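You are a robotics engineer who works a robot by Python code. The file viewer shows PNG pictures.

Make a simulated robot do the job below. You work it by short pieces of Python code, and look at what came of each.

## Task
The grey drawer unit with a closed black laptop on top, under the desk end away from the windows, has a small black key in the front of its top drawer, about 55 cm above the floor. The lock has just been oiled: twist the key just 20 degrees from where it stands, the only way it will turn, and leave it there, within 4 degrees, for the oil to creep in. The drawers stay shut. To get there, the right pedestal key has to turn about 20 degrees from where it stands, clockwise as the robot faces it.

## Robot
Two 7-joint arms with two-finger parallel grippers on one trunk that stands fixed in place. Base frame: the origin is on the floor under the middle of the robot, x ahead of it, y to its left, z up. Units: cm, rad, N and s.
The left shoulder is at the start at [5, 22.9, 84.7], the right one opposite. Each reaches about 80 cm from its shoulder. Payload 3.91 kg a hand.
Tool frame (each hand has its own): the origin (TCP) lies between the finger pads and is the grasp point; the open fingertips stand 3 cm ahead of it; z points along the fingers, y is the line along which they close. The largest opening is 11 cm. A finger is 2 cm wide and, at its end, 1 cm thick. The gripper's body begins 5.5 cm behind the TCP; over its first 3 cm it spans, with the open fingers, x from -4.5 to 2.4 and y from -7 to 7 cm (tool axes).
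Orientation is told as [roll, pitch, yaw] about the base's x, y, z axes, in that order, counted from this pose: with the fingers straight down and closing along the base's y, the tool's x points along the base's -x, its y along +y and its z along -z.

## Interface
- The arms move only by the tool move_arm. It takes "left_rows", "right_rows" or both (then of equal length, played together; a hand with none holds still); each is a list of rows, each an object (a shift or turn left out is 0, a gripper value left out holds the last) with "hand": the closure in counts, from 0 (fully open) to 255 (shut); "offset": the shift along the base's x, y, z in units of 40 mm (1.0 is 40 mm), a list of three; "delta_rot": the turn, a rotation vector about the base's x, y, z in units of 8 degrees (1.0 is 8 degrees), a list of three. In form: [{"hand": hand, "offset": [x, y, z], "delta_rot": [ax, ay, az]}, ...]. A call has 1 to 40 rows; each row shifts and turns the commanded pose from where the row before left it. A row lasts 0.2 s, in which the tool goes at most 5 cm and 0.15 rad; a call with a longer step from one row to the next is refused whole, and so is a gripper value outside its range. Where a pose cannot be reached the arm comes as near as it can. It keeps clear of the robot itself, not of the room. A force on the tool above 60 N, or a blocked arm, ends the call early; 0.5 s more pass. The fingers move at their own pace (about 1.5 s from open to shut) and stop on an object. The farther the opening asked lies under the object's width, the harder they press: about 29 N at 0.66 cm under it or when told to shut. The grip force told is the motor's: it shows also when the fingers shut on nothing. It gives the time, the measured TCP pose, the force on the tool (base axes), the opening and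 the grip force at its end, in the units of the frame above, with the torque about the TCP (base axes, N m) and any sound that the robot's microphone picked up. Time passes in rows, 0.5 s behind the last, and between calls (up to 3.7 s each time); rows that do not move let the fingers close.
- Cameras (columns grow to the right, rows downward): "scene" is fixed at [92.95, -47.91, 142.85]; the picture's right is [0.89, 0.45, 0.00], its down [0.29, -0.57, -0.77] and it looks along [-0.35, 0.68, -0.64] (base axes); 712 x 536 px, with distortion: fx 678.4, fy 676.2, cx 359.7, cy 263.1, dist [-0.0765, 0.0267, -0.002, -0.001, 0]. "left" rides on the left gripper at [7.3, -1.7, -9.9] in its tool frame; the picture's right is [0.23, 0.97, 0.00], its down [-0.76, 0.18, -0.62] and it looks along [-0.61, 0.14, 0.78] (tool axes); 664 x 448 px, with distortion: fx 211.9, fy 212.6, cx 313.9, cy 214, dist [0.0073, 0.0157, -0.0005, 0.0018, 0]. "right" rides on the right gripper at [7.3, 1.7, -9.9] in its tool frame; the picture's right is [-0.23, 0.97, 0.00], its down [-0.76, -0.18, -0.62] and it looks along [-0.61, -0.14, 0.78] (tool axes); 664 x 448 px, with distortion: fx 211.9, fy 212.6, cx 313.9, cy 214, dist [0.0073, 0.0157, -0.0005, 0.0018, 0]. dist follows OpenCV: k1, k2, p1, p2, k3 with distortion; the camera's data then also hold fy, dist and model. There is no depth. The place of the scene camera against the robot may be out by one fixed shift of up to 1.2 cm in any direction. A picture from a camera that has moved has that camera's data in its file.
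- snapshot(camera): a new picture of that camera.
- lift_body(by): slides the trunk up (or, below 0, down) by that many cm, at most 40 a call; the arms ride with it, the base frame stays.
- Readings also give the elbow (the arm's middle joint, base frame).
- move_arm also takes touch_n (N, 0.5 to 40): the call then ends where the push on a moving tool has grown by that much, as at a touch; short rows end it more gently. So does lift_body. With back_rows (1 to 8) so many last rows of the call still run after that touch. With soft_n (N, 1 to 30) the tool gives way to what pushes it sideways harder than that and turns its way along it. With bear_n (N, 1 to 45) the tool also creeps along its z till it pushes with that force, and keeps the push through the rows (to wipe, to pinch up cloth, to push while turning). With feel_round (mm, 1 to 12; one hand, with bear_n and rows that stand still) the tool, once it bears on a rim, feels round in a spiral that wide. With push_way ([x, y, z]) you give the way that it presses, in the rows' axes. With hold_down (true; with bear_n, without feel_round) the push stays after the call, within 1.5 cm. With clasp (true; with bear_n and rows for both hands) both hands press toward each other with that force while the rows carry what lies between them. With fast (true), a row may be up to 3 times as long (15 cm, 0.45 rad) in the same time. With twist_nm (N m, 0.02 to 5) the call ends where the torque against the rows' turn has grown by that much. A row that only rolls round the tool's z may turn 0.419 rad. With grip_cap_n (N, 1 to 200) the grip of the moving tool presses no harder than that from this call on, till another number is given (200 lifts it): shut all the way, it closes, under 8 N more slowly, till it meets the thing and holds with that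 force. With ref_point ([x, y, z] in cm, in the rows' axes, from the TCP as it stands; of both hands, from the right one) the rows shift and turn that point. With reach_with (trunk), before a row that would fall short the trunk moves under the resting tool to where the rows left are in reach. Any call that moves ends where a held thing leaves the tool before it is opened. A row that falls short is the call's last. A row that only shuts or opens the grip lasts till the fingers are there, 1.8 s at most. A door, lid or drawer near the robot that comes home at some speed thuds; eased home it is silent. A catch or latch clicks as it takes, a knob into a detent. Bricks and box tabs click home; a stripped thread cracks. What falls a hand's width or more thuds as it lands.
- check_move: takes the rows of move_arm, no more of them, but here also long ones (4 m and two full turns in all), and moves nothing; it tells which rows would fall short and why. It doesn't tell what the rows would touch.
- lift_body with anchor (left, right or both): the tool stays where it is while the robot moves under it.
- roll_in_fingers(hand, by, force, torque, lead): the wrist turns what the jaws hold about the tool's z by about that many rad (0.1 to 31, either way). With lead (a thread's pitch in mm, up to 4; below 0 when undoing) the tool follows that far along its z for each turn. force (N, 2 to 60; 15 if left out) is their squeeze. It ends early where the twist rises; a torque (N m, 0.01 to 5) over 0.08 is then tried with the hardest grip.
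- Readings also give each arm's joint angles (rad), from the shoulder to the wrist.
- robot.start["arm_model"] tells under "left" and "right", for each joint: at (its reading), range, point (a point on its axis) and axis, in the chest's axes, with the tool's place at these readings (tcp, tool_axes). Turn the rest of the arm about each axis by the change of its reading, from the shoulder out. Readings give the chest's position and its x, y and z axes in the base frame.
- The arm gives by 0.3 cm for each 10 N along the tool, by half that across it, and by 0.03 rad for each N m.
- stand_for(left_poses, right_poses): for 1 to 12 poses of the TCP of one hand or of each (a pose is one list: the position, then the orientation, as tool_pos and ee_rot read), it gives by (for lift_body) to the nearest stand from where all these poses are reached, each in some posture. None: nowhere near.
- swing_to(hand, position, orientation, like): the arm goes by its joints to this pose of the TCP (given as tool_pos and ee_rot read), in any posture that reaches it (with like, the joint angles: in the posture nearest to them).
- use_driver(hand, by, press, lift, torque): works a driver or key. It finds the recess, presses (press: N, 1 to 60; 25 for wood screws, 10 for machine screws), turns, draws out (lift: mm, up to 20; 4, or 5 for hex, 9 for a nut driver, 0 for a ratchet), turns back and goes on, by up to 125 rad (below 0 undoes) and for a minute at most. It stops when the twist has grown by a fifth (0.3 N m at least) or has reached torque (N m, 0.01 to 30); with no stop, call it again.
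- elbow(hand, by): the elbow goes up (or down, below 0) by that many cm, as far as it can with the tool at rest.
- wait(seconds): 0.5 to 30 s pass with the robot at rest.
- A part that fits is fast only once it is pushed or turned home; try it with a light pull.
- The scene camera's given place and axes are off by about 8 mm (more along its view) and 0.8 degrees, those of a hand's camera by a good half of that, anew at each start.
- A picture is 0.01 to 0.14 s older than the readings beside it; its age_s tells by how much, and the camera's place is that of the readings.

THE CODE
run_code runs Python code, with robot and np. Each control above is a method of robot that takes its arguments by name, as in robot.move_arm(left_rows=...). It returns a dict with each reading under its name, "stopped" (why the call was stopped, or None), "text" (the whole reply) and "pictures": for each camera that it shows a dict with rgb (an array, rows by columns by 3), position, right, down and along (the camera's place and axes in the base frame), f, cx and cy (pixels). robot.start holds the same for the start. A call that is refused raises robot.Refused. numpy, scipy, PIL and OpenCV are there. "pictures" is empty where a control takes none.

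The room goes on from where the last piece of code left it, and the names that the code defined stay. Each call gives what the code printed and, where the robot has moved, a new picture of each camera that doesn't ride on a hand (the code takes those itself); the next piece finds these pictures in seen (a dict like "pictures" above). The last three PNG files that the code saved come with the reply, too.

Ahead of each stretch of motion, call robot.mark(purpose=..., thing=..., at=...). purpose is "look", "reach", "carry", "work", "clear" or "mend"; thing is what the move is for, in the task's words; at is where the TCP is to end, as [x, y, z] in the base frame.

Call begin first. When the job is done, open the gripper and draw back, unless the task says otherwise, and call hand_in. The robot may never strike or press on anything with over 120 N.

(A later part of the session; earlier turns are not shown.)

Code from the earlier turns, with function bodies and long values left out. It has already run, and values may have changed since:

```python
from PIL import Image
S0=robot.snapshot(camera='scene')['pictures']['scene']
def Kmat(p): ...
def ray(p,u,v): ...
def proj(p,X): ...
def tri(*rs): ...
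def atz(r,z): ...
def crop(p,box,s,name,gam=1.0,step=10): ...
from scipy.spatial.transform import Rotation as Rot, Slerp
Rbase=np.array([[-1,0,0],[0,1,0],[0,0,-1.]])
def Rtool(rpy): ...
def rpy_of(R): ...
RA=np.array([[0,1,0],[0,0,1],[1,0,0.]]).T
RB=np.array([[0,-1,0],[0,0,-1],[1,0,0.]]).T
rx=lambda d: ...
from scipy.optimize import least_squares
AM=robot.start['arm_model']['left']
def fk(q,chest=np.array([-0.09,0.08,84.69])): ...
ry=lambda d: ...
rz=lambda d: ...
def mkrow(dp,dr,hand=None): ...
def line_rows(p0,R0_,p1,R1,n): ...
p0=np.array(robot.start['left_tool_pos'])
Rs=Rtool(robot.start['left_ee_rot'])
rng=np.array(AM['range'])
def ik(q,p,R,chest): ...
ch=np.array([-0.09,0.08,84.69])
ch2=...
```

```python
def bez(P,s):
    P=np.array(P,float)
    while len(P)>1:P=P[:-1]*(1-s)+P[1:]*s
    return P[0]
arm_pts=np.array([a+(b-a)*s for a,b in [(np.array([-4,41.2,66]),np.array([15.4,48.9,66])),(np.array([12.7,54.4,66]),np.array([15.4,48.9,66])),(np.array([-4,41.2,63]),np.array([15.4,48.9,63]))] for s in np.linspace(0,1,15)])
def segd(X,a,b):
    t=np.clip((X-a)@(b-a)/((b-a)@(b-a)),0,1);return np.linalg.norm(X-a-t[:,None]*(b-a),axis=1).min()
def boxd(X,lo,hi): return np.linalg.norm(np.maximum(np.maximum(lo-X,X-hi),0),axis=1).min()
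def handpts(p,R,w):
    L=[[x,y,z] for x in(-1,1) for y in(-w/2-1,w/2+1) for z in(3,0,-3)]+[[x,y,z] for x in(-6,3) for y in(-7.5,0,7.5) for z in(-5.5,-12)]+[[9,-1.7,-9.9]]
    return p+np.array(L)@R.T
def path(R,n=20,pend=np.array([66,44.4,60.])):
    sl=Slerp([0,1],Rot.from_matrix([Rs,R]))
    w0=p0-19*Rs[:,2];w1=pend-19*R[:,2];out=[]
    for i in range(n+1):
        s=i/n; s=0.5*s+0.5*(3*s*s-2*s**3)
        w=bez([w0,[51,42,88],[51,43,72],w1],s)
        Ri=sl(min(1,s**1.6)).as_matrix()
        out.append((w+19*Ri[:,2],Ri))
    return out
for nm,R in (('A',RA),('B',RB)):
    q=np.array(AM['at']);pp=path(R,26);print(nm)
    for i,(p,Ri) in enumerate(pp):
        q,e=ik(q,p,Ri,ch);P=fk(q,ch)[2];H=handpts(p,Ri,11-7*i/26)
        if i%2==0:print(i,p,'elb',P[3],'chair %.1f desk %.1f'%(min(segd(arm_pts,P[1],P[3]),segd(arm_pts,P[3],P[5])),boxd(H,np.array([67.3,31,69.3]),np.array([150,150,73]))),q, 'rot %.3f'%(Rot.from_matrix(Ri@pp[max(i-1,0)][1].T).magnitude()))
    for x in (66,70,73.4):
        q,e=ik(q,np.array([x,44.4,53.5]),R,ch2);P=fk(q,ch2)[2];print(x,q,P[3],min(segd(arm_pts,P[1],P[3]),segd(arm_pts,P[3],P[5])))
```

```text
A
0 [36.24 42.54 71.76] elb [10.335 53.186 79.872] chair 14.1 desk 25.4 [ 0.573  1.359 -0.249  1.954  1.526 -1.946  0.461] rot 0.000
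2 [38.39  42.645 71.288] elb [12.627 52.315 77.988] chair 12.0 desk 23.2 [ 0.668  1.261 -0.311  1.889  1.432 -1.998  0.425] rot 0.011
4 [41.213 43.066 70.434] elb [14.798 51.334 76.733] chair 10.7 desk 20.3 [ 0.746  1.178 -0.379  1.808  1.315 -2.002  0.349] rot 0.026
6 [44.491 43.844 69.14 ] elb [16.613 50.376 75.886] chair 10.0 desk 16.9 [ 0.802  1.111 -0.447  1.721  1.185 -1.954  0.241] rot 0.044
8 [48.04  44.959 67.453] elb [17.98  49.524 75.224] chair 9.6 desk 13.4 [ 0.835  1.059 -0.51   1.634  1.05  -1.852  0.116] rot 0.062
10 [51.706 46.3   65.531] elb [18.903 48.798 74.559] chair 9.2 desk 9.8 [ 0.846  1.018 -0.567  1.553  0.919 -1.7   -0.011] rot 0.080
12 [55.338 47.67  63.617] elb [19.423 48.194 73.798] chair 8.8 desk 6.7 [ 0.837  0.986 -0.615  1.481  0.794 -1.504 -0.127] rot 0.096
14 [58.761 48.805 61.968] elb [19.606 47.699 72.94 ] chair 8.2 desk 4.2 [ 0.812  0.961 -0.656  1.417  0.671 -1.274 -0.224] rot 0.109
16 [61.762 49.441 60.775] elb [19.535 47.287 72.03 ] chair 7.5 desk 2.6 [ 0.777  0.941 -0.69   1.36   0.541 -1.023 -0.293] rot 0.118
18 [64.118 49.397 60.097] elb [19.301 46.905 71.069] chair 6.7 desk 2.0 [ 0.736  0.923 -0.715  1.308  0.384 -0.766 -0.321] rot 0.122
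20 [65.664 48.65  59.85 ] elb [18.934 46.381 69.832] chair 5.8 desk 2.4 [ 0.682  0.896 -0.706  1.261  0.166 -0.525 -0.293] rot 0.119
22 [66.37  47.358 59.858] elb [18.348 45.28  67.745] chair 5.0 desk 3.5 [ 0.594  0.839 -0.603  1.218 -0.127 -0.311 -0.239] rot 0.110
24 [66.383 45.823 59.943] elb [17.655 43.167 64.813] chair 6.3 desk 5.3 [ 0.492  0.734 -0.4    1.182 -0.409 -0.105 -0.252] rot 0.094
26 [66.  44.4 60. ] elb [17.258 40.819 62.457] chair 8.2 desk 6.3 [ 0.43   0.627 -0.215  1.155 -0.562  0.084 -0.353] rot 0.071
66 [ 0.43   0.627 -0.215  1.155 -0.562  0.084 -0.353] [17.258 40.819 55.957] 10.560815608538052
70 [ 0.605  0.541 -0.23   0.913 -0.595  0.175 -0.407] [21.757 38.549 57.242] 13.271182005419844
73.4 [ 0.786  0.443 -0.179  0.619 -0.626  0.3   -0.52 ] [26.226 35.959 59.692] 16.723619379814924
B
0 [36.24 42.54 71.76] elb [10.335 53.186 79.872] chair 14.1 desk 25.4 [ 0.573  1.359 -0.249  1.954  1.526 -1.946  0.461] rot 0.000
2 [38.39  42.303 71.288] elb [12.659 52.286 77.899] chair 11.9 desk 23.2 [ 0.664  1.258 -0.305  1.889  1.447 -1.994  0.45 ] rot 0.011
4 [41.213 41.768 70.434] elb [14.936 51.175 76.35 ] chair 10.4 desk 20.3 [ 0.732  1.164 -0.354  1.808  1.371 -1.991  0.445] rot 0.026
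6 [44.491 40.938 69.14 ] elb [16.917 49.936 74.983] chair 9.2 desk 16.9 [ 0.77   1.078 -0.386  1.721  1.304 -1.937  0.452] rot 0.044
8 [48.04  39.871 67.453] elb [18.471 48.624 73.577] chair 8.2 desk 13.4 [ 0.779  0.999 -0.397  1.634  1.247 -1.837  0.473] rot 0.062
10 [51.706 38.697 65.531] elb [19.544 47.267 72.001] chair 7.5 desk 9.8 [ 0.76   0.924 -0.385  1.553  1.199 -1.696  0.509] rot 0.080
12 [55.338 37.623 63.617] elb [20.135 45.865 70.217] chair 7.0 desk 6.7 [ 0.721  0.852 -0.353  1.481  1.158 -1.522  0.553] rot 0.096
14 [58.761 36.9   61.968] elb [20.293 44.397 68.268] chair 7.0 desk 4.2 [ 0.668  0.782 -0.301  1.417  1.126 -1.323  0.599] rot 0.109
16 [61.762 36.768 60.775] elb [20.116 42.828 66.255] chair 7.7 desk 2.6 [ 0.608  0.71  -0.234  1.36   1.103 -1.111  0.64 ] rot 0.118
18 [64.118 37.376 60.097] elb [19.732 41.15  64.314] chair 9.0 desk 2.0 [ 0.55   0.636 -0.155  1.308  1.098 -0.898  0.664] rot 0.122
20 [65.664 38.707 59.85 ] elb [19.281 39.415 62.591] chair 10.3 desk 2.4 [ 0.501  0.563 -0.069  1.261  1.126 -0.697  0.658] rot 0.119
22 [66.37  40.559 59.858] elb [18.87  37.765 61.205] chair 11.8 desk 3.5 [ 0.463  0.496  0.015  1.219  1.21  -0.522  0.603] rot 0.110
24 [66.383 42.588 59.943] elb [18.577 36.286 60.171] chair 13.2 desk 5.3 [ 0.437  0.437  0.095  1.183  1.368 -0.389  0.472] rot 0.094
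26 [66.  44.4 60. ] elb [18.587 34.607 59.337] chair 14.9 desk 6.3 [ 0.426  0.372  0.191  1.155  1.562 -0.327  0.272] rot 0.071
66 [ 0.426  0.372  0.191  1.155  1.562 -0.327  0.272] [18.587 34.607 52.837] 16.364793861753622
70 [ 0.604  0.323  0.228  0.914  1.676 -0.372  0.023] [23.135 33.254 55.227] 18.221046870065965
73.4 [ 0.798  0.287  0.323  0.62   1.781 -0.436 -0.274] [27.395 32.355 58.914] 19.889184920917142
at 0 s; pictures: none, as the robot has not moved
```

```python
def path(R,n,pend,c1,c2,ex):
    sl=Slerp([0,1],Rot.from_matrix([Rs,R]))
    w0=p0-19*Rs[:,2];w1=pend-19*R[:,2];out=[]
    for i in range(n+1):
        s=i/n; s=0.5*s+0.5*(3*s*s-2*s**3)
        w=bez([w0,c1,c2,w1],s)
        Ri=sl(min(1,s**ex)).as_matrix()
        out.append((w+19*Ri[:,2],Ri))
    return out
def worst(w,chest):
    sh=chest+[5,22.9,0];d=np.linalg.norm(w-sh);u=(w-sh)/d;a=(31.06**2-30.06**2+d*d)/2/d;r=np.sqrt(31.06**2-a*a)
    e1=np.cross(u,[0,0,1]);e1/=np.linalg.norm(e1);e2=np.cross(u,e1)
    return min(min(segd(arm_pts,sh,E),segd(arm_pts,E,w)) for E in [sh+a*u+r*(np.cos(t)*e1+np.sin(t)*e2) for t in np.linspace(0,6.28,60)])
for nm,R,c1,c2 in (('A',RA,[52,31,88],[50,33,68]),('B',RB,[52,34,88],[50,37,68])):
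    q=np.array(AM['at']);pp=path(R,26,np.array([66,44.4,60.]),c1,c2,1.5);print(nm)
    for i,(p,Ri) in enumerate(pp):
        q,e=ik(q,p,Ri,ch);P=fk(q,ch)[2];H=handpts(p,Ri,max(4,11-7*i/14))
        if i%2==0:print(i,p,'elb',P[3],'chair %.1f worst %.1f desk %.1f'%(min(segd(arm_pts,P[1],P[3]),segd(arm_pts,P[3],P[5])),worst(P[5],ch),boxd(H,np.array([67.3,31,69.3]),np.array([150,150,73]))),q, 'rot %.3f'%(Rot.from_matrix(Ri@pp[max(i-1,0)][1].T).magnitude()))
    for x in (66,70,73.4):
        q,e=ik(q,np.array([x,44.4,53.5]),R,ch2);P=fk(q,ch2)[2];print(x,q,P[3],min(segd(arm_pts,P[1],P[3]),segd(arm_pts,P[3],P[5])),worst(P[5],ch2))
```

```text
A
0 [36.24 42.54 71.76] elb [10.335 53.186 79.872] chair 14.1 worst 3.5 desk 25.4 [ 0.573  1.359 -0.249  1.954  1.526 -1.946  0.461] rot 0.000
2 [38.573 41.238 71.264] elb [13.374 52.039 77.692] chair 11.7 worst 4.5 desk 23.0 [ 0.708  1.237 -0.351  1.915  1.429 -2.007  0.469] rot 0.015
4 [41.611 40.055 70.32 ] elb [16.145 50.749 76.464] chair 10.6 worst 5.9 desk 19.9 [ 0.809  1.138 -0.459  1.861  1.315 -2.007  0.438] rot 0.031
6 [45.078 39.246 68.861] elb [18.468 49.322 75.346] chair 9.8 worst 7.1 desk 16.3 [ 0.863  1.048 -0.538  1.799  1.171 -1.968  0.364] rot 0.049
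8 [48.752 38.978 66.948] elb [20.069 48.114 74.515] chair 9.7 worst 8.0 desk 12.7 [ 0.89   0.982 -0.617  1.733  1.019 -1.873  0.264] rot 0.067
10 [52.454 39.292 64.775] elb [20.986 47.212 73.763] chair 9.7 worst 8.4 desk 9.2 [ 0.894  0.937 -0.689  1.667  0.867 -1.729  0.155] rot 0.084
12 [56.023 40.091 62.627] elb [21.321 46.627 73.006] chair 9.5 worst 8.4 desk 6.2 [ 0.879  0.911 -0.753  1.604  0.717 -1.542  0.053] rot 0.098
14 [59.29  41.176 60.8  ] elb [21.21  46.32  72.257] chair 8.9 worst 7.8 desk 4.0 [ 0.852  0.898 -0.808  1.542  0.567 -1.322 -0.031] rot 0.109
16 [62.076 42.3   59.519] elb [20.806 46.218 71.564] chair 8.2 worst 7.2 desk 2.6 [ 0.816  0.895 -0.852  1.478  0.408 -1.08  -0.085] rot 0.116
18 [64.21  43.248 58.866] elb [20.247 46.213 70.906] chair 7.4 worst 6.4 desk 2.2 [ 0.777  0.896 -0.88   1.411  0.223 -0.833 -0.094] rot 0.118
20 [65.589 43.9   58.776] elb [19.582 46.125 70.058] chair 6.5 worst 5.7 desk 2.7 [ 0.724  0.891 -0.87   1.342 -0.019 -0.599 -0.044] rot 0.115
22 [66.228 44.253 59.072] elb [18.721 45.595 68.478] chair 5.3 worst 5.2 desk 3.9 [ 0.638  0.861 -0.768  1.272 -0.347 -0.387  0.061] rot 0.105
24 [66.28  44.384 59.542] elb [17.664 43.733 65.411] chair 5.7 worst 4.8 desk 5.5 [ 0.508  0.764 -0.504  1.208 -0.754 -0.161  0.155] rot 0.089
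26 [66.  44.4 60. ] elb [17.39  39.463 61.504] chair 9.6 worst 4.6 desk 6.3 [ 0.418  0.568 -0.115  1.154 -1.053  0.13   0.047] rot 0.067
66 [ 0.418  0.568 -0.115  1.154 -1.053  0.13   0.047] [17.39  39.463 55.004] 11.992901234360737 4.075011780880708
70 [ 0.591  0.45  -0.033  0.913 -1.08   0.246 -0.104] [22.144 36.408 56.106] 15.432964062611054 8.851632065954172
73.4 [ 0.782  0.358  0.095  0.619 -1.066  0.366 -0.342] [26.742 34.03  59.051] 18.416763903129652 13.743246490627046
B
0 [36.24 42.54 71.76] elb [10.335 53.186 79.872] chair 14.1 worst 3.5 desk 25.4 [ 0.573  1.359 -0.249  1.954  1.526 -1.946  0.461] rot 0.000
2 [38.573 41.182 71.264] elb [13.317 51.987 77.413] chair 11.4 worst 4.4 desk 23.0 [ 0.685  1.23  -0.319  1.906  1.441 -2.007  0.488] rot 0.015
4 [41.611 39.347 70.32 ] elb [16.061 50.546 75.702] chair 9.8 worst 5.7 desk 19.9 [ 0.762  1.119 -0.385  1.845  1.367 -1.998  0.523] rot 0.031
6 [45.078 37.261 68.861] elb [18.324 48.915 74.087] chair 8.6 worst 6.7 desk 16.3 [ 0.795  1.017 -0.424  1.775  1.291 -1.935  0.563] rot 0.049
8 [48.752 35.173 66.948] elb [19.895 47.279 72.442] chair 8.0 worst 7.6 desk 12.7 [ 0.792  0.928 -0.439  1.704  1.218 -1.82   0.607] rot 0.067
10 [52.454 33.356 64.775] elb [20.744 45.716 70.642] chair 7.8 worst 7.7 desk 9.3 [ 0.759  0.85  -0.432  1.634  1.149 -1.661  0.654] rot 0.084
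12 [56.023 32.09  62.627] elb [20.94  44.239 68.687] chair 7.7 worst 7.6 desk 6.4 [ 0.705  0.781 -0.402  1.568  1.088 -1.47   0.702] rot 0.098
14 [59.29  31.631 60.8  ] elb [20.626 42.81  66.668] chair 8.1 worst 7.1 desk 4.0 [ 0.638  0.716 -0.351  1.503  1.037 -1.256  0.744] rot 0.109
16 [62.076 32.148 59.519] elb [20.004 41.381 64.725] chair 8.9 worst 6.6 desk 2.6 [ 0.57   0.653 -0.282  1.438  1.005 -1.034  0.774] rot 0.116
18 [64.21  33.668 58.866] elb [19.298 39.954 63.013] chair 9.8 worst 6.0 desk 2.2 [ 0.51   0.592 -0.2    1.373  1.005 -0.818  0.783] rot 0.118
20 [65.589 36.035 58.776] elb [18.695 38.644 61.677] chair 10.9 worst 5.4 desk 2.7 [ 0.465  0.537 -0.115  1.308  1.056 -0.62   0.754] rot 0.115
22 [66.228 38.916 59.072] elb [18.28  37.659 60.799] chair 11.7 worst 5.1 desk 3.9 [ 0.437  0.496 -0.039  1.248  1.182 -0.45   0.671] rot 0.105
24 [66.28  41.864 59.542] elb [18.071 36.926 60.25 ] chair 12.4 worst 4.8 desk 5.5 [ 0.422  0.465  0.029  1.195  1.398 -0.325  0.503] rot 0.089
26 [66.  44.4 60. ] elb [18.284 35.517 59.611] chair 13.9 worst 4.6 desk 6.3 [ 0.42   0.407  0.137  1.155  1.62  -0.29   0.27 ] rot 0.067
66 [ 0.42   0.407  0.137  1.155  1.62  -0.29   0.27 ] [18.284 35.517 53.111] 15.603697258397046 4.076321808644984
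70 [ 0.6    0.342  0.189  0.914  1.723 -0.352  0.016] [22.953 33.733 55.302] 17.81879333591034 8.851308579515816
73.4 [ 0.795  0.296  0.292  0.62   1.817 -0.426 -0.28 ] [27.295 32.578 58.907] 19.69286201409445 13.739674301952196
at 0 s; pictures: none, as the robot has not moved
```

```python
import itertools
def evalp(pp):
    q=np.array(AM['at']);c=[];d=[];em=0
    for i,(p,Ri) in enumerate(pp):
        q,e=ik(q,p,Ri,ch);P=fk(q,ch)[2];H=handpts(p,Ri,max(4,11-14*i/len(pp)));em=max(em,e)
        c.append(min(segd(arm_pts,P[1],P[3]),segd(arm_pts,P[3],P[5])));d.append(boxd(H,np.array([67.3,31,69.3]),np.array([150,150,73])))
    return min(c),min(d),sum(np.linalg.norm(pp[i+1][0]-pp[i][0]) for i in range(len(pp)-1)),em
for c1,c2,ex in itertools.product(([49,34,87],[52,36,86]),([46,37,66],[48,39,63]),(1.1,1.4)):
    print(c1,c2,ex,np.array(evalp(path(RB,13,np.array([65.5,44.4,60.]),c1,c2,ex))))
```

```text
[49, 34, 87] [46, 37, 66] 1.1 [ 5.434  4.57  43.98   0.   ]
[49, 34, 87] [46, 37, 66] 1.4 [ 5.144  4.557 44.209  0.   ]
[49, 34, 87] [48, 39, 63] 1.1 [ 5.427  3.716 44.197  0.   ]
[49, 34, 87] [48, 39, 63] 1.4 [ 5.325  4.021 44.579  0.   ]
[52, 36, 86] [46, 37, 66] 1.1 [ 6.135  3.934 43.324  0.   ]
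[52, 36, 86] [46, 37, 66] 1.4 [ 5.928  4.104 43.603  0.   ]
[52, 36, 86] [48, 39, 63] 1.1 [ 6.187  3.049 43.608  0.   ]
[52, 36, 86] [48, 39, 63] 1.4 [ 6.174  3.644 44.038  0.   ]
at 0 s; pictures: none, as the robot has not moved
```

```python
q0=np.array(robot.start['left_joint angles'])
def ik_elbow(p,R,ez,chest,qi):
    def f(q):
        P,Rq,pts=fk(q,chest)
        return np.r_[(P-p),30*Rot.from_matrix(R@Rq.T).as_rotvec(),(pts[3][2]-ez)*0.5,0.01*(q-q0)]
    r=least_squares(f,qi,bounds=(rng[:,0],rng[:,1]));return r.x,r.cost
for nm,R,qi in (('A',RA,[0.9,0.9,-1.2,1.2,0.8,-0.5,-0.8]),('B',RB,[0.9,0.9,-1.2,1.2,0.8,-0.5,2.0])):
  for ez in (74,78,82):
    q1,c=ik_elbow(np.array([65,44.4,60.]),R,ez,ch,np.array(qi));print(nm,ez,q1,round(c,4))
    for s in np.linspace(0,1,9):
        q=q0+(q1-q0)*s;p,Ri,P=fk(q,ch);H=handpts(p,Ri,11)
        print('   ',p,'elb',P[3],'chair %.1f desk %.1f'%(min(segd(arm_pts,P[1],P[3]),segd(arm_pts,P[3],P[5])),boxd(H,np.array([67.3,31,69.3]),np.array([150,150,73]))))
```

```text
A 74 [ 0.925  1.008 -1.399  1.206 -1.317 -0.516  1.177] 0.0006
    [36.194 42.527 71.592] elb [10.185 53.226 79.963] chair 14.2 desk 25.4
    [41.987 47.423 68.51 ] elb [11.239 52.824 78.834] chair 13.0 desk 18.8
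    [46.761 52.556 66.801] elb [12.35  52.343 77.8  ] chair 11.9 desk 14.1
    [50.826 56.65  66.607] elb [13.509 51.789 76.871] chair 10.9 desk 10.7
    [54.607 58.581 67.461] elb [14.705 51.167 76.053] chair 10.1 desk 8.1
    [58.296 57.726 68.322] elb [15.928 50.484 75.353] chair 9.4 desk 6.1
    [61.652 54.257 67.901] elb [17.169 49.746 74.775] chair 8.9 desk 5.0
    [64.084 49.235 65.197] elb [18.417 48.963 74.324] chair 8.8 desk 1.3
    [65.  44.4 60. ] elb [19.665 48.14  74.   ] chair 9.1 desk 2.8
A 78 [ 1.238  0.993 -1.916  1.206  1.989  0.681 -1.862] 0.0008
    [36.194 42.527 71.592] elb [10.185 53.226 79.963] chair 14.2 desk 25.4
    [41.56  38.808 67.824] elb [11.522 52.779 78.919] chair 13.0 desk 18.7
    [46.662 35.665 64.873] elb [12.965 52.243 78.073] chair 12.1 desk 13.5
    [51.472 33.67  62.455] elb [14.484 51.631 77.446] chair 11.5 desk 9.6
    [55.851 33.157 60.385] elb [16.049 50.956 77.054] chair 11.1 desk 7.1
    [59.589 34.226 58.72 ] elb [17.629 50.232 76.908] chair 11.1 desk 6.0
    [62.467 36.747 57.784] elb [19.196 49.476 77.016] chair 11.6 desk 6.1
    [64.31  40.342 58.062] elb [20.723 48.7   77.38 ] chair 12.5 desk 5.2
    [65.  44.4 60. ] elb [22.184 47.917 78.   ] chair 13.7 desk 2.8
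A 82 [ 1.515  0.878 -2.438  1.206  2.179  0.86  -1.717] 0.001
    [36.194 42.527 71.592] elb [10.185 53.226 79.963] chair 14.2 desk 25.4
    [41.582 37.414 66.928] elb [12.009 52.622 78.694] chair 12.8 desk 18.6
    [46.481 32.801 63.245] elb [14.013 51.873 77.81 ] chair 11.8 desk 13.4
    [51.007 29.606 60.098] elb [16.121 51.007 77.355] chair 11.5 desk 10.0
    [55.149 28.45  57.247] elb [18.252 50.058 77.356] chair 11.7 desk 8.1
    [58.796 29.665 54.948] elb [20.332 49.058 77.827] chair 12.8 desk 7.4
    [61.795 33.21  53.988] elb [22.289 48.038 78.766] chair 14.5 desk 7.3
    [63.959 38.51  55.409] elb [24.059 47.018 80.163] chair 16.5 desk 7.4
    [65.  44.4 60. ] elb [25.581 46.012 82.   ] chair 18.6 desk 2.8
B 74 [ 0.925  1.008 -1.399  1.206  1.826  0.516  1.176] 0.0004
    [36.194 42.527 71.592] elb [10.185 53.226 79.963] chair 14.2 desk 25.4
    [41.531 39.693 68.416] elb [11.239 52.824 78.834] chair 13.0 desk 20.1
    [46.706 37.442 65.975] elb [12.35  52.343 77.8  ] chair 11.9 desk 15.2
    [51.602 36.15  64.037] elb [13.509 51.789 76.871] chair 10.9 desk 11.1
    [56.033 36.    62.42 ] elb [14.705 51.166 76.053] chair 10.1 desk 7.3
    [59.772 36.984 61.065] elb [15.929 50.483 75.353] chair 9.4 desk 4.6
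    [62.604 38.93  60.068] elb [17.17  49.746 74.775] chair 8.9 desk 3.9
    [64.372 41.537 59.635] elb [18.419 48.962 74.323] chair 8.8 desk 3.6
    [65.  44.4 60. ] elb [19.666 48.139 74.   ] chair 9.1 desk 2.8
B 78 [ 1.238  0.993 -1.916  1.206  1.99   0.681  1.278] 0.0006
    [36.194 42.527 71.592] elb [10.185 53.226 79.963] chair 14.2 desk 25.4
    [41.559 38.807 67.824] elb [11.522 52.779 78.918] chair 13.0 desk 19.9
    [46.662 35.663 64.873] elb [12.966 52.243 78.072] chair 12.1 desk 14.8
    [51.472 33.667 62.455] elb [14.485 51.63  77.445] chair 11.5 desk 10.7
    [55.852 33.152 60.385] elb [16.05  50.955 77.053] chair 11.1 desk 7.5
    [59.591 34.221 58.72 ] elb [17.63  50.232 76.908] chair 11.1 desk 5.7
    [62.469 36.742 57.784] elb [19.197 49.475 77.016] chair 11.6 desk 5.6
    [64.311 40.34  58.062] elb [20.725 48.699 77.38 ] chair 12.5 desk 5.1
    [65.  44.4 60. ] elb [22.186 47.916 78.   ] chair 13.7 desk 2.8
B 82 [ 1.515  0.878 -2.438  1.206  2.179  0.861  1.423] 0.0008
    [36.194 42.527 71.592] elb [10.185 53.226 79.963] chair 14.2 desk 25.4
    [41.582 37.414 66.929] elb [12.009 52.622 78.694] chair 12.8 desk 19.6
    [46.481 32.802 63.246] elb [14.014 51.873 77.81 ] chair 11.8 desk 14.6
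    [51.007 29.605 60.1  ] elb [16.121 51.007 77.355] chair 11.5 desk 10.4
    [55.15  28.448 57.249] elb [18.252 50.058 77.356] chair 11.7 desk 7.9
    [58.798 29.662 54.95 ] elb [20.332 49.058 77.826] chair 12.8 desk 7.8
    [61.797 33.206 53.99 ] elb [22.29  48.037 78.766] chair 14.5 desk 8.4
    [63.961 38.508 55.41 ] elb [24.06  47.017 80.163] chair 16.5 desk 7.8
    [65.  44.4 60. ] elb [25.582 46.011 82.   ] chair 18.6 desk 2.8
at 0 s; pictures: none, as the robot has not moved
```

```python
pt=np.array([64.5,44.4,59.7])
q1,c=ik_elbow(pt,RB,79,ch,np.array([1.3,0.97,-2.0,1.2,2.0,0.7,1.3]));print(q1,c)
robot.mark(purpose='reach',thing='right pedestal key',at=[64.5,44.4,59.7])
r=robot.swing_to(hand='left',position=[float(v) for v in pt],orientation=[float(v) for v in rpy_of(RB)],like=[float(v) for v in q1])
print(r['text'])
s1=robot.snapshot(camera='left');L1=s1['pictures']['left']
Image.fromarray(L1['rgb']).resize((1328,896),Image.LANCZOS).save('left.png')
```

```text
[ 1.311  0.983 -2.055  1.222  2.035  0.738  1.305] 0.0006321649455973672
t: 3.8
left_tool_pos: [64.56, 44.46, 59.73]
left_ee_rot: [-1.571, 0.003, 1.57]
left_force: [0.5, 0.1, 0.0]
left_torque: [0.0, 0.01, 0.01]
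left_grip_width: 11.0
left_gripper_force: 0.1
left_joint angles: [1.232, 1.004, -1.927, 1.223, 1.99, 0.702, 1.279]
left_elbow: [21.84, 47.87, 78.3]
right_tool_pos: [48.09, 0.13, 75.56]
right_ee_rot: [0.001, 0.0, -0.002]
right_force: [-0.4, 0.4, 0.8]
right_torque: [0.02, 0.01, 0.02]
right_grip_width: 10.97
right_gripper_force: 0.1
right_joint angles: [1.693, 0.185, -1.431, 1.37, -1.484, 1.752, -1.939]
right_elbow: [35.48, -26.57, 88.69]
trunk travel left (down, up): [-6.7, 43.6]
chest position: [0.08, 0.02, 84.87]
chest axes: [[1.0, 0.0, 0.0001], [0.0, 1.0, 0.0], [-0.0001, 0.0, 1.0]]
at 4 s; pictures: scene, left.png
```

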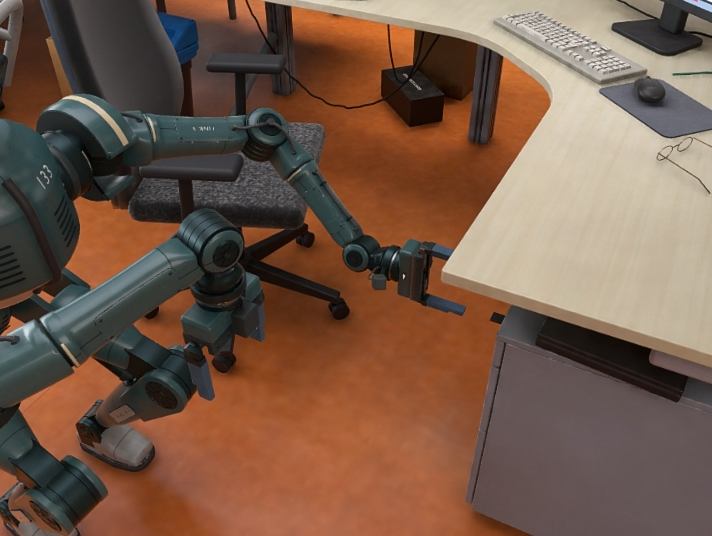

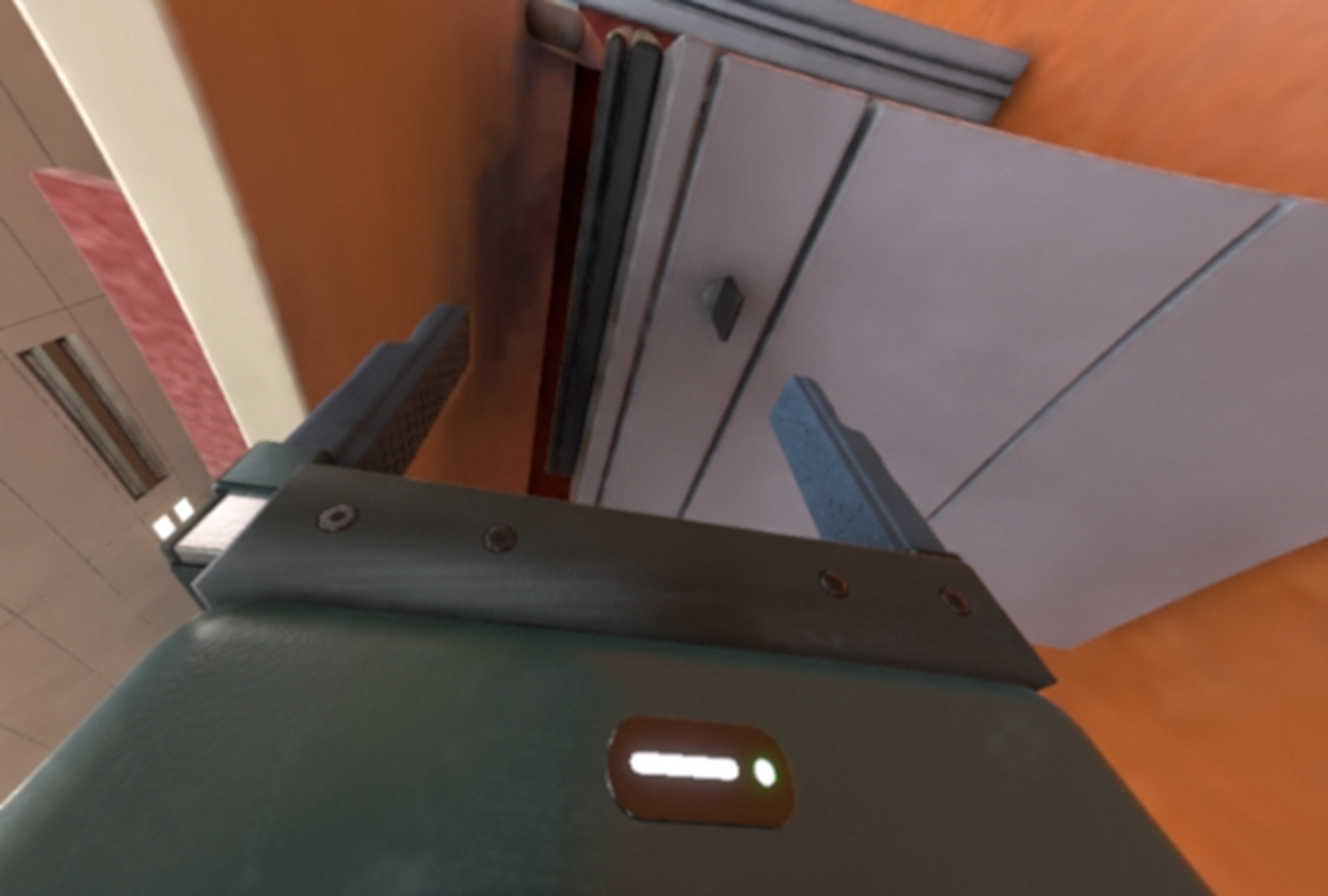

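```python
def avg(cam,n=6):
    ps=[robot.snapshot(camera=cam)['pictures'][cam] for _ in range(n)]
    p=dict(ps[-1]);p['rgb']=np.mean([x['rgb'].astype(float) for x in ps],0).round().astype(np.uint8);return p
L1=avg('left');r1=r
print(proj(L1,[[74.1,43.25,53.56],[74.1,45.65,53.6],[77,43.25,53.56],[77,45.65,53.6]]))
robot.mark(purpose='reach',thing='right pedestal key',at=[64.5,44.4,53.5])
r=robot.lift_body(by=-6.2);print(r['text']);r2=r
L2=avg('left')
print(proj(L2,[[74.1,43.25,53.56],[74.1,45.65,53.6],[77,43.25,53.56],[77,45.65,53.6]]))
crop(L1,(335,125,390,180),18,'a.png',0.6,5)
u,v=proj(L2,[75.5,44.4,53.5])[0].astype(int)
crop(L2,(u-27,v-27,u+28,v+28),18,'b.png',0.6,5)
Image.fromarray(L2['rgb']).resize((1328,896),Image.LANCZOS).save('left.png')
```

```text
[[379.172 150.53 ]
 [368.971 172.596]
 [372.688 139.834]
 [363.834 160.489]]
t: 5.2
left_tool_pos: [64.5, 44.34, 53.57]
left_ee_rot: [-1.571, 0.003, 1.57]
left_force: [0.2, -0.4, 0.7]
left_torque: [-0.01, 0.01, 0.02]
left_grip_width: 11.0
left_gripper_force: 0.0
left_joint angles: [1.229, 1.004, -1.92, 1.22, 1.988, 0.695, 1.278]
left_elbow: [22.08, 47.8, 72.01]
right_tool_pos: [48.08, 0.1, 69.32]
right_ee_rot: [0.001, 0.0, -0.002]
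right_force: [0.4, 1.1, -0.1]
right_torque: [-0.02, 0.02, 0.0]
right_grip_width: 10.97
right_gripper_force: 0.0
right_joint angles: [1.689, 0.185, -1.426, 1.37, -1.487, 1.756, -1.937]
right_elbow: [35.64, -26.51, 82.69]
trunk travel left (down, up): [-0.5, 49.8]
chest position: [-0.1, 0.0, 78.75]
chest axes: [[1.0, 0.0, -0.0001], [0.0, 1.0, 0.0], [0.0001, 0.0, 1.0]]
[[315.632 135.751]
 [309.502 159.934]
 [315.426 126.078]
 [309.907 148.523]]
at 5 s; pictures: scene, a.png, b.png, left.png
```

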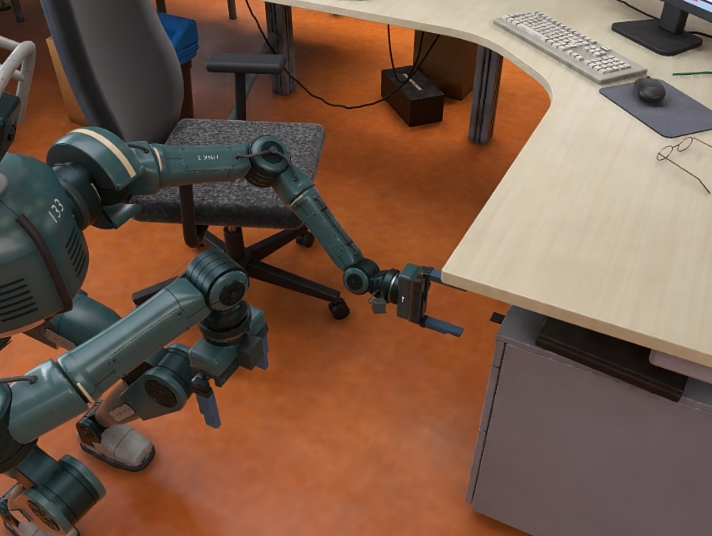

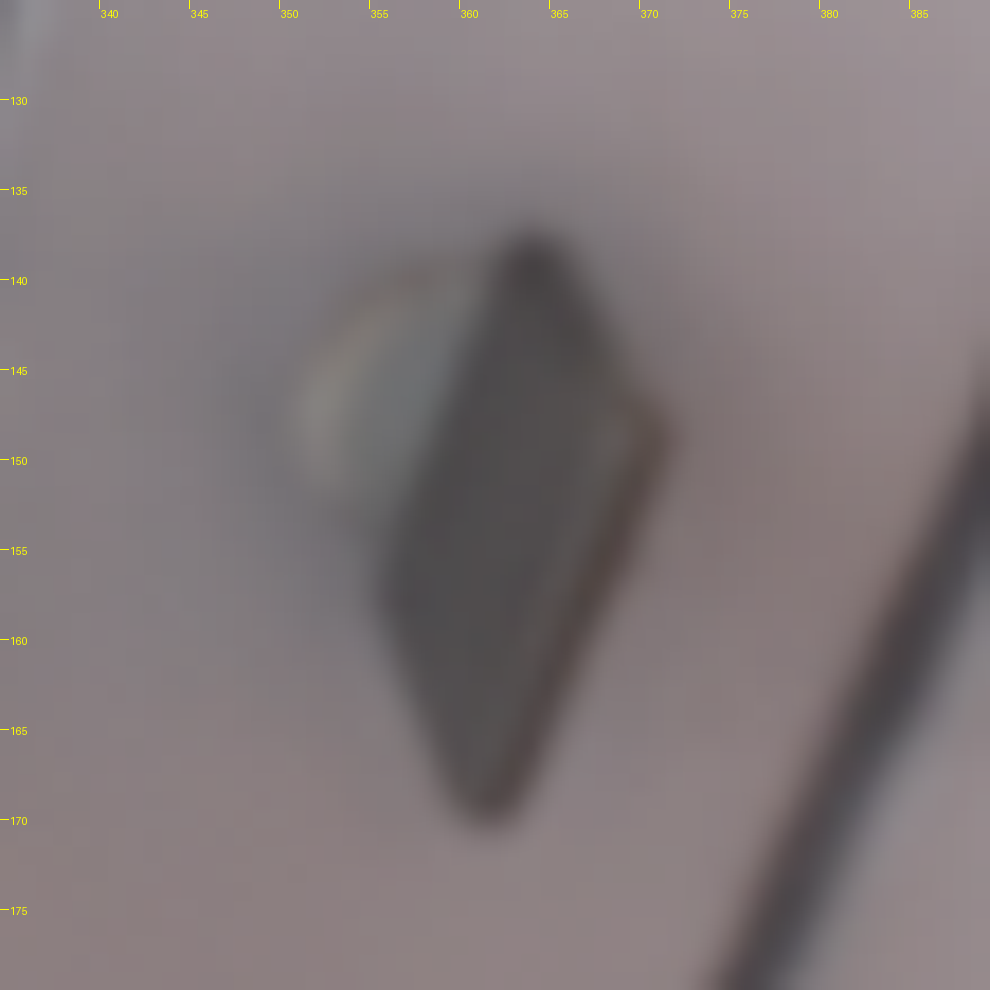

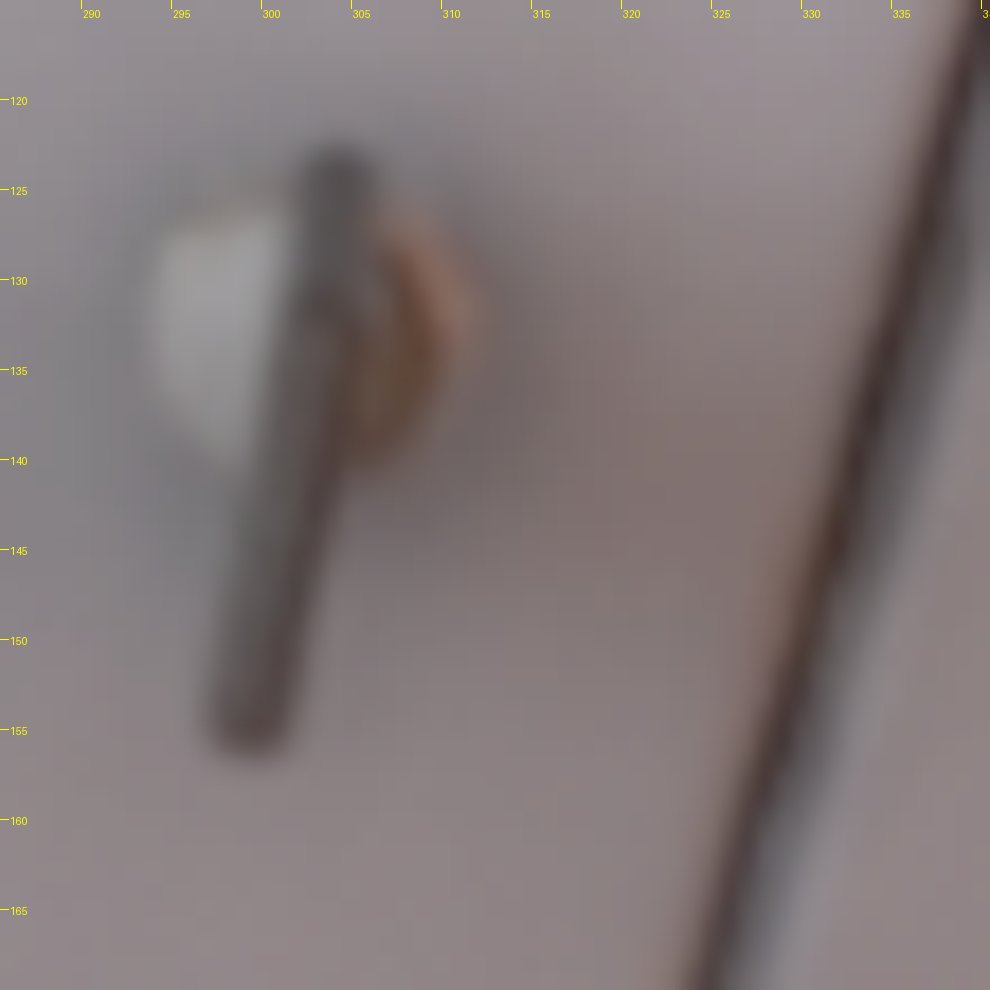

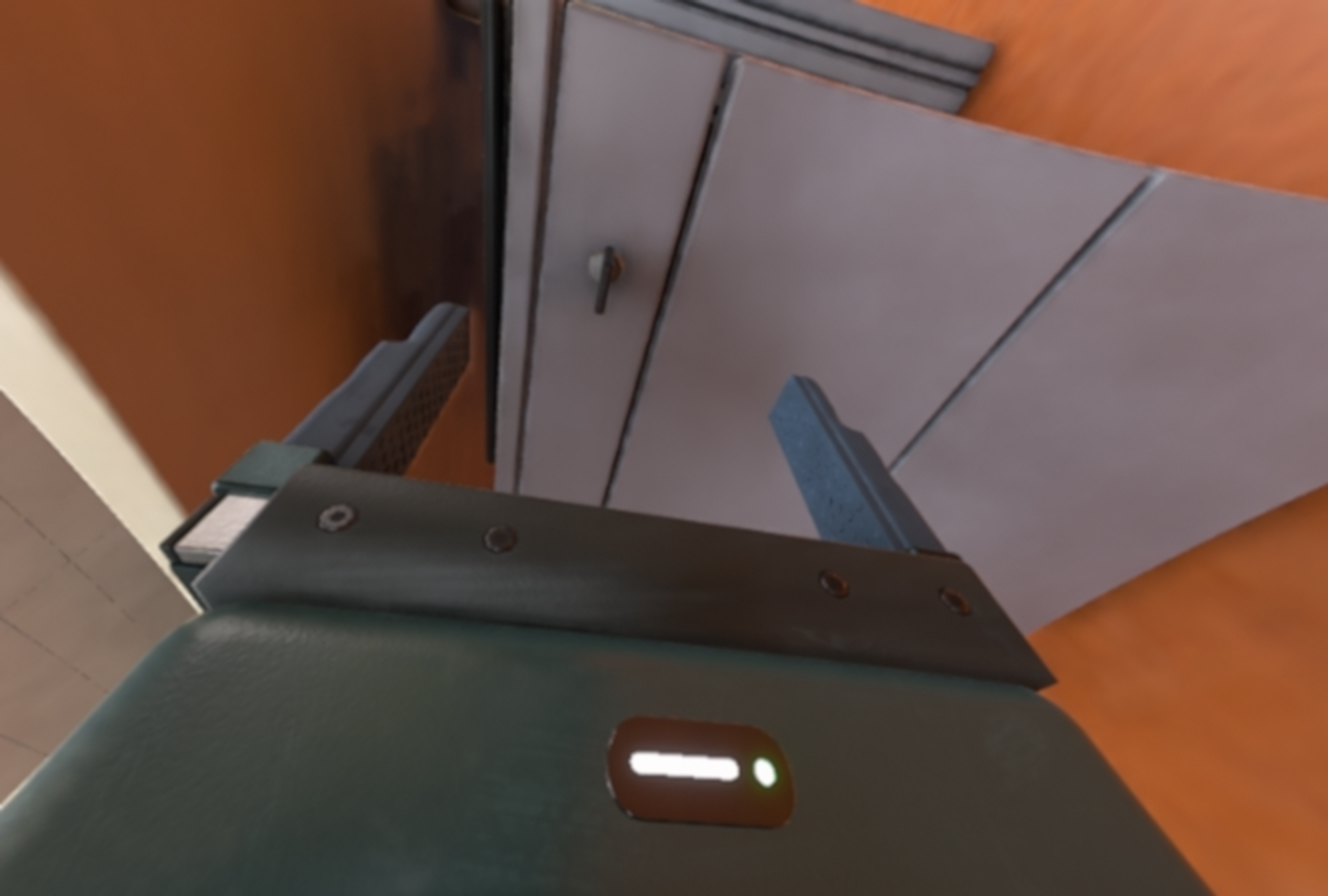

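```python
for k,a,b in [('base near',(364,137.3),(304.3,122.6)),('tip near',(370.5,147.5),(303.8,131.5)),('tip far',(361.5,170.6),(299,156.7)),('gap1',(360,27.5),(283,0.5)),('gap2',(436,50),(367.5,28.5)),('gap3',(646,99),(579.5,84.5))]:
    print(k,*tri(ray(L1,*a),ray(L2,*b)))
Rt=Rtool(r2['left_ee_rot']);pt2=np.array(r2['left_tool_pos'])
for y in (-5.5,5.5):
    for x in (1,-1):
        print(x,y,proj(L2,[pt2+Rt@[x,y,3],pt2+Rt@[x,y,-2]]))
print(Rt.T@(L2['position']-pt2))
crop(L2,(170,140,260,240),10,'a.png',0.6,10)
crop(L2,(370,180,460,280),10,'b.png',0.6,10)
```

```text
base near [76.391 43.025 54.743] [0.01, 0.01]
tip near [73.48  42.948 54.702] [0.02, 0.02]
tip far [73.384 45.27  54.685] [0.03, 0.03]
gap1 [77.57  35.207 58.045] [0.02, 0.02]
gap2 [77.738 35.152 51.135] [0.01, 0.01]
gap3 [76.562 35.073 32.254] [0.02, 0.02]
1 -5.5 [[231.379 152.501]
 [197.674 197.047]]
-1 -5.5 [[231.77  179.772]
 [201.99  229.142]]
1 5.5 [[391.764 186.181]
 [419.535 236.452]]
-1 5.5 [[379.943 208.309]
 [401.209 260.621]]
[ 7.393 -1.63  -9.924]
at 5 s; pictures: a.png, b.png
```

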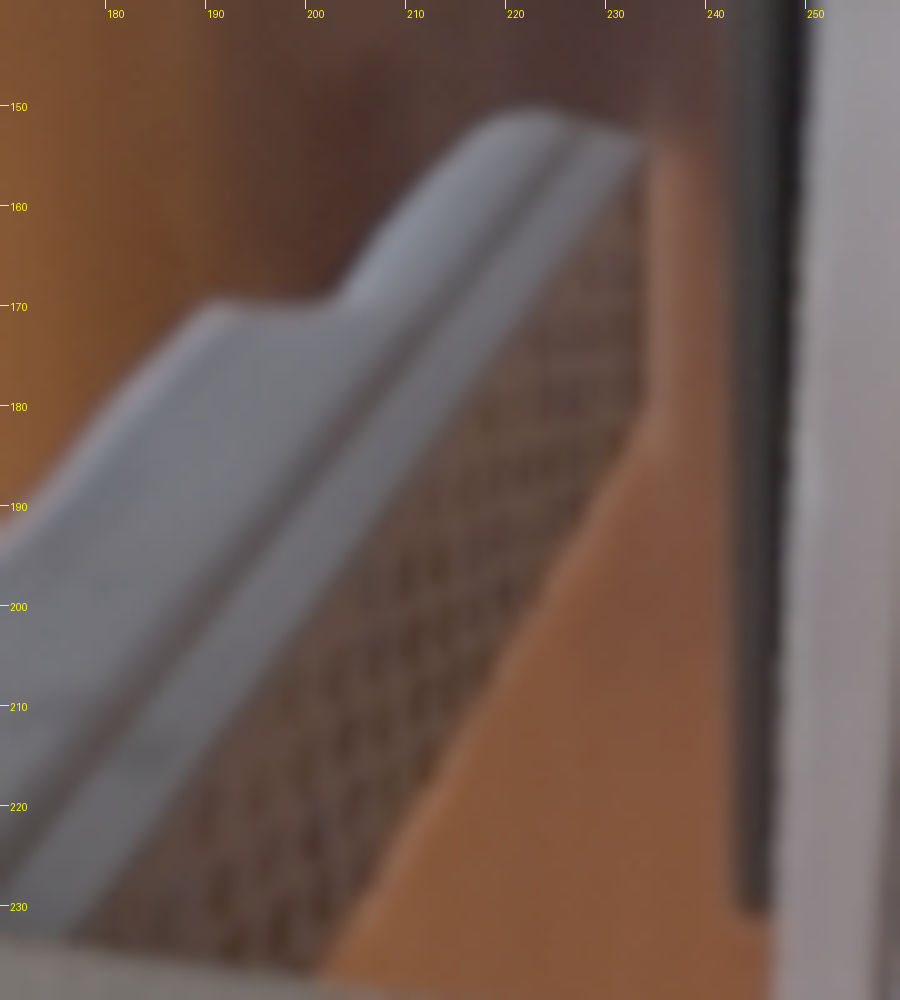

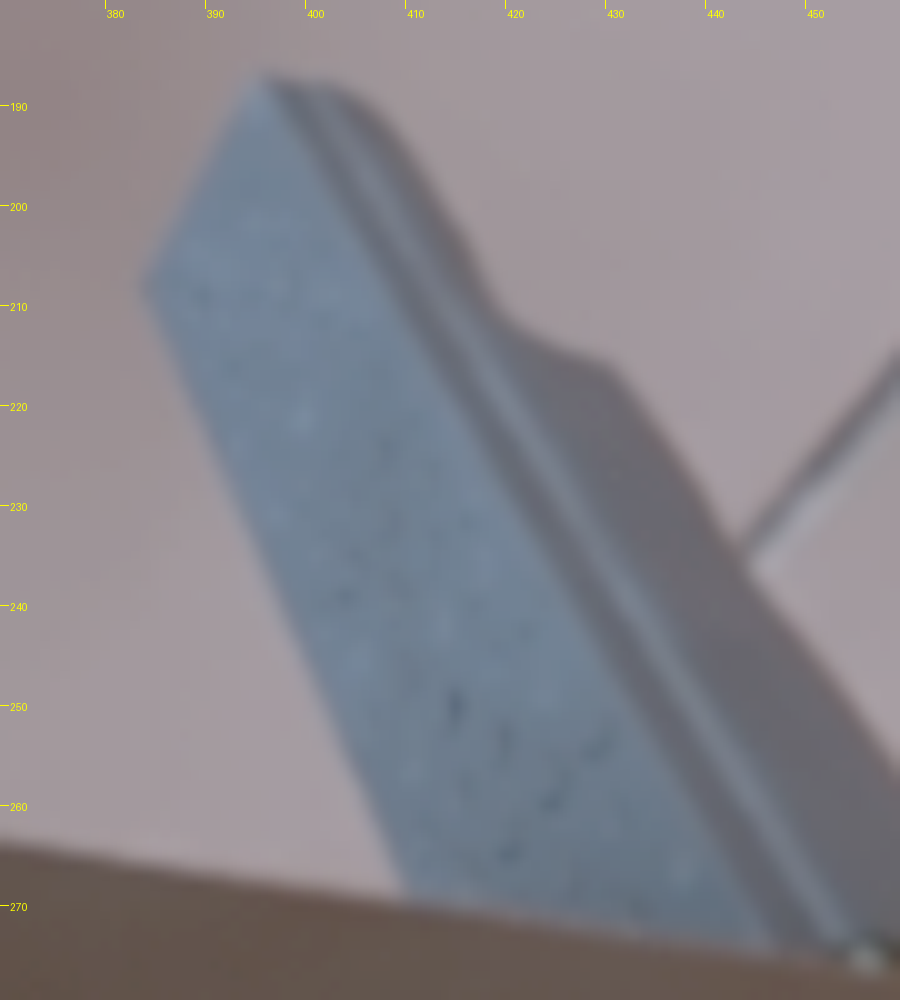

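```python
tgt=np.array([71.3,44.1,54.95]);n=10
cur=np.array([64.5,44.4,53.52])
rows=[]
prev=cur
for i in range(1,n+1):
    s=i/n;s2=min(1,s/0.7);s2=3*s2*s2-2*s2**3
    p=cur+(tgt-cur)*[s,s2,s2]
    rows.append(mkrow(p-prev,[0,0,0],int(197*min(1,s/0.8))));prev=p
print(robot.check_move(left_rows=rows)['text'])
robot.mark(purpose='reach',thing='right pedestal key',at=[float(v) for v in tgt])
r=robot.move_arm(left_rows=rows,touch_n=6);print(r['text']);r3=r
L3=avg('left')
crop(L3,(265,135,365,235),10,'a.png',0.6,10)
Image.fromarray(L3['rgb']).resize((1328,896),Image.LANCZOS).save('left.png')
```

```text
every row is in reach
t: 8.4
left_tool_pos: [71.24, 44.1, 55.01]
left_ee_rot: [-1.571, 0.003, 1.57]
left_force: [0.0, -0.6, -0.2]
left_torque: [-0.01, -0.02, 0.02]
left_grip_width: 2.53
left_gripper_force: 0.0
left_joint angles: [1.239, 0.792, -1.878, 0.867, 1.862, 0.565, 1.48]
left_elbow: [26.6, 43.65, 70.49]
right_tool_pos: [48.07, 0.08, 69.28]
right_ee_rot: [0.001, 0.0, -0.002]
right_force: [0.0, 0.5, 0.3]
right_torque: [-0.01, 0.04, 0.02]
right_grip_width: 10.97
right_gripper_force: 0.0
right_joint angles: [1.689, 0.185, -1.426, 1.372, -1.489, 1.756, -1.937]
right_elbow: [35.64, -26.51, 82.69]
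left joints allow a turn about the tool's z of: [4.538, -1.571]
trunk travel left (down, up): [-0.5, 49.8]
chest position: [-0.11, 0.0, 78.75]
chest axes: [[1.0, 0.0, 0.0], [0.0, 1.0, 0.0], [0.0, 0.0, 1.0]]
at 8 s; pictures: scene, a.png, left.png
```

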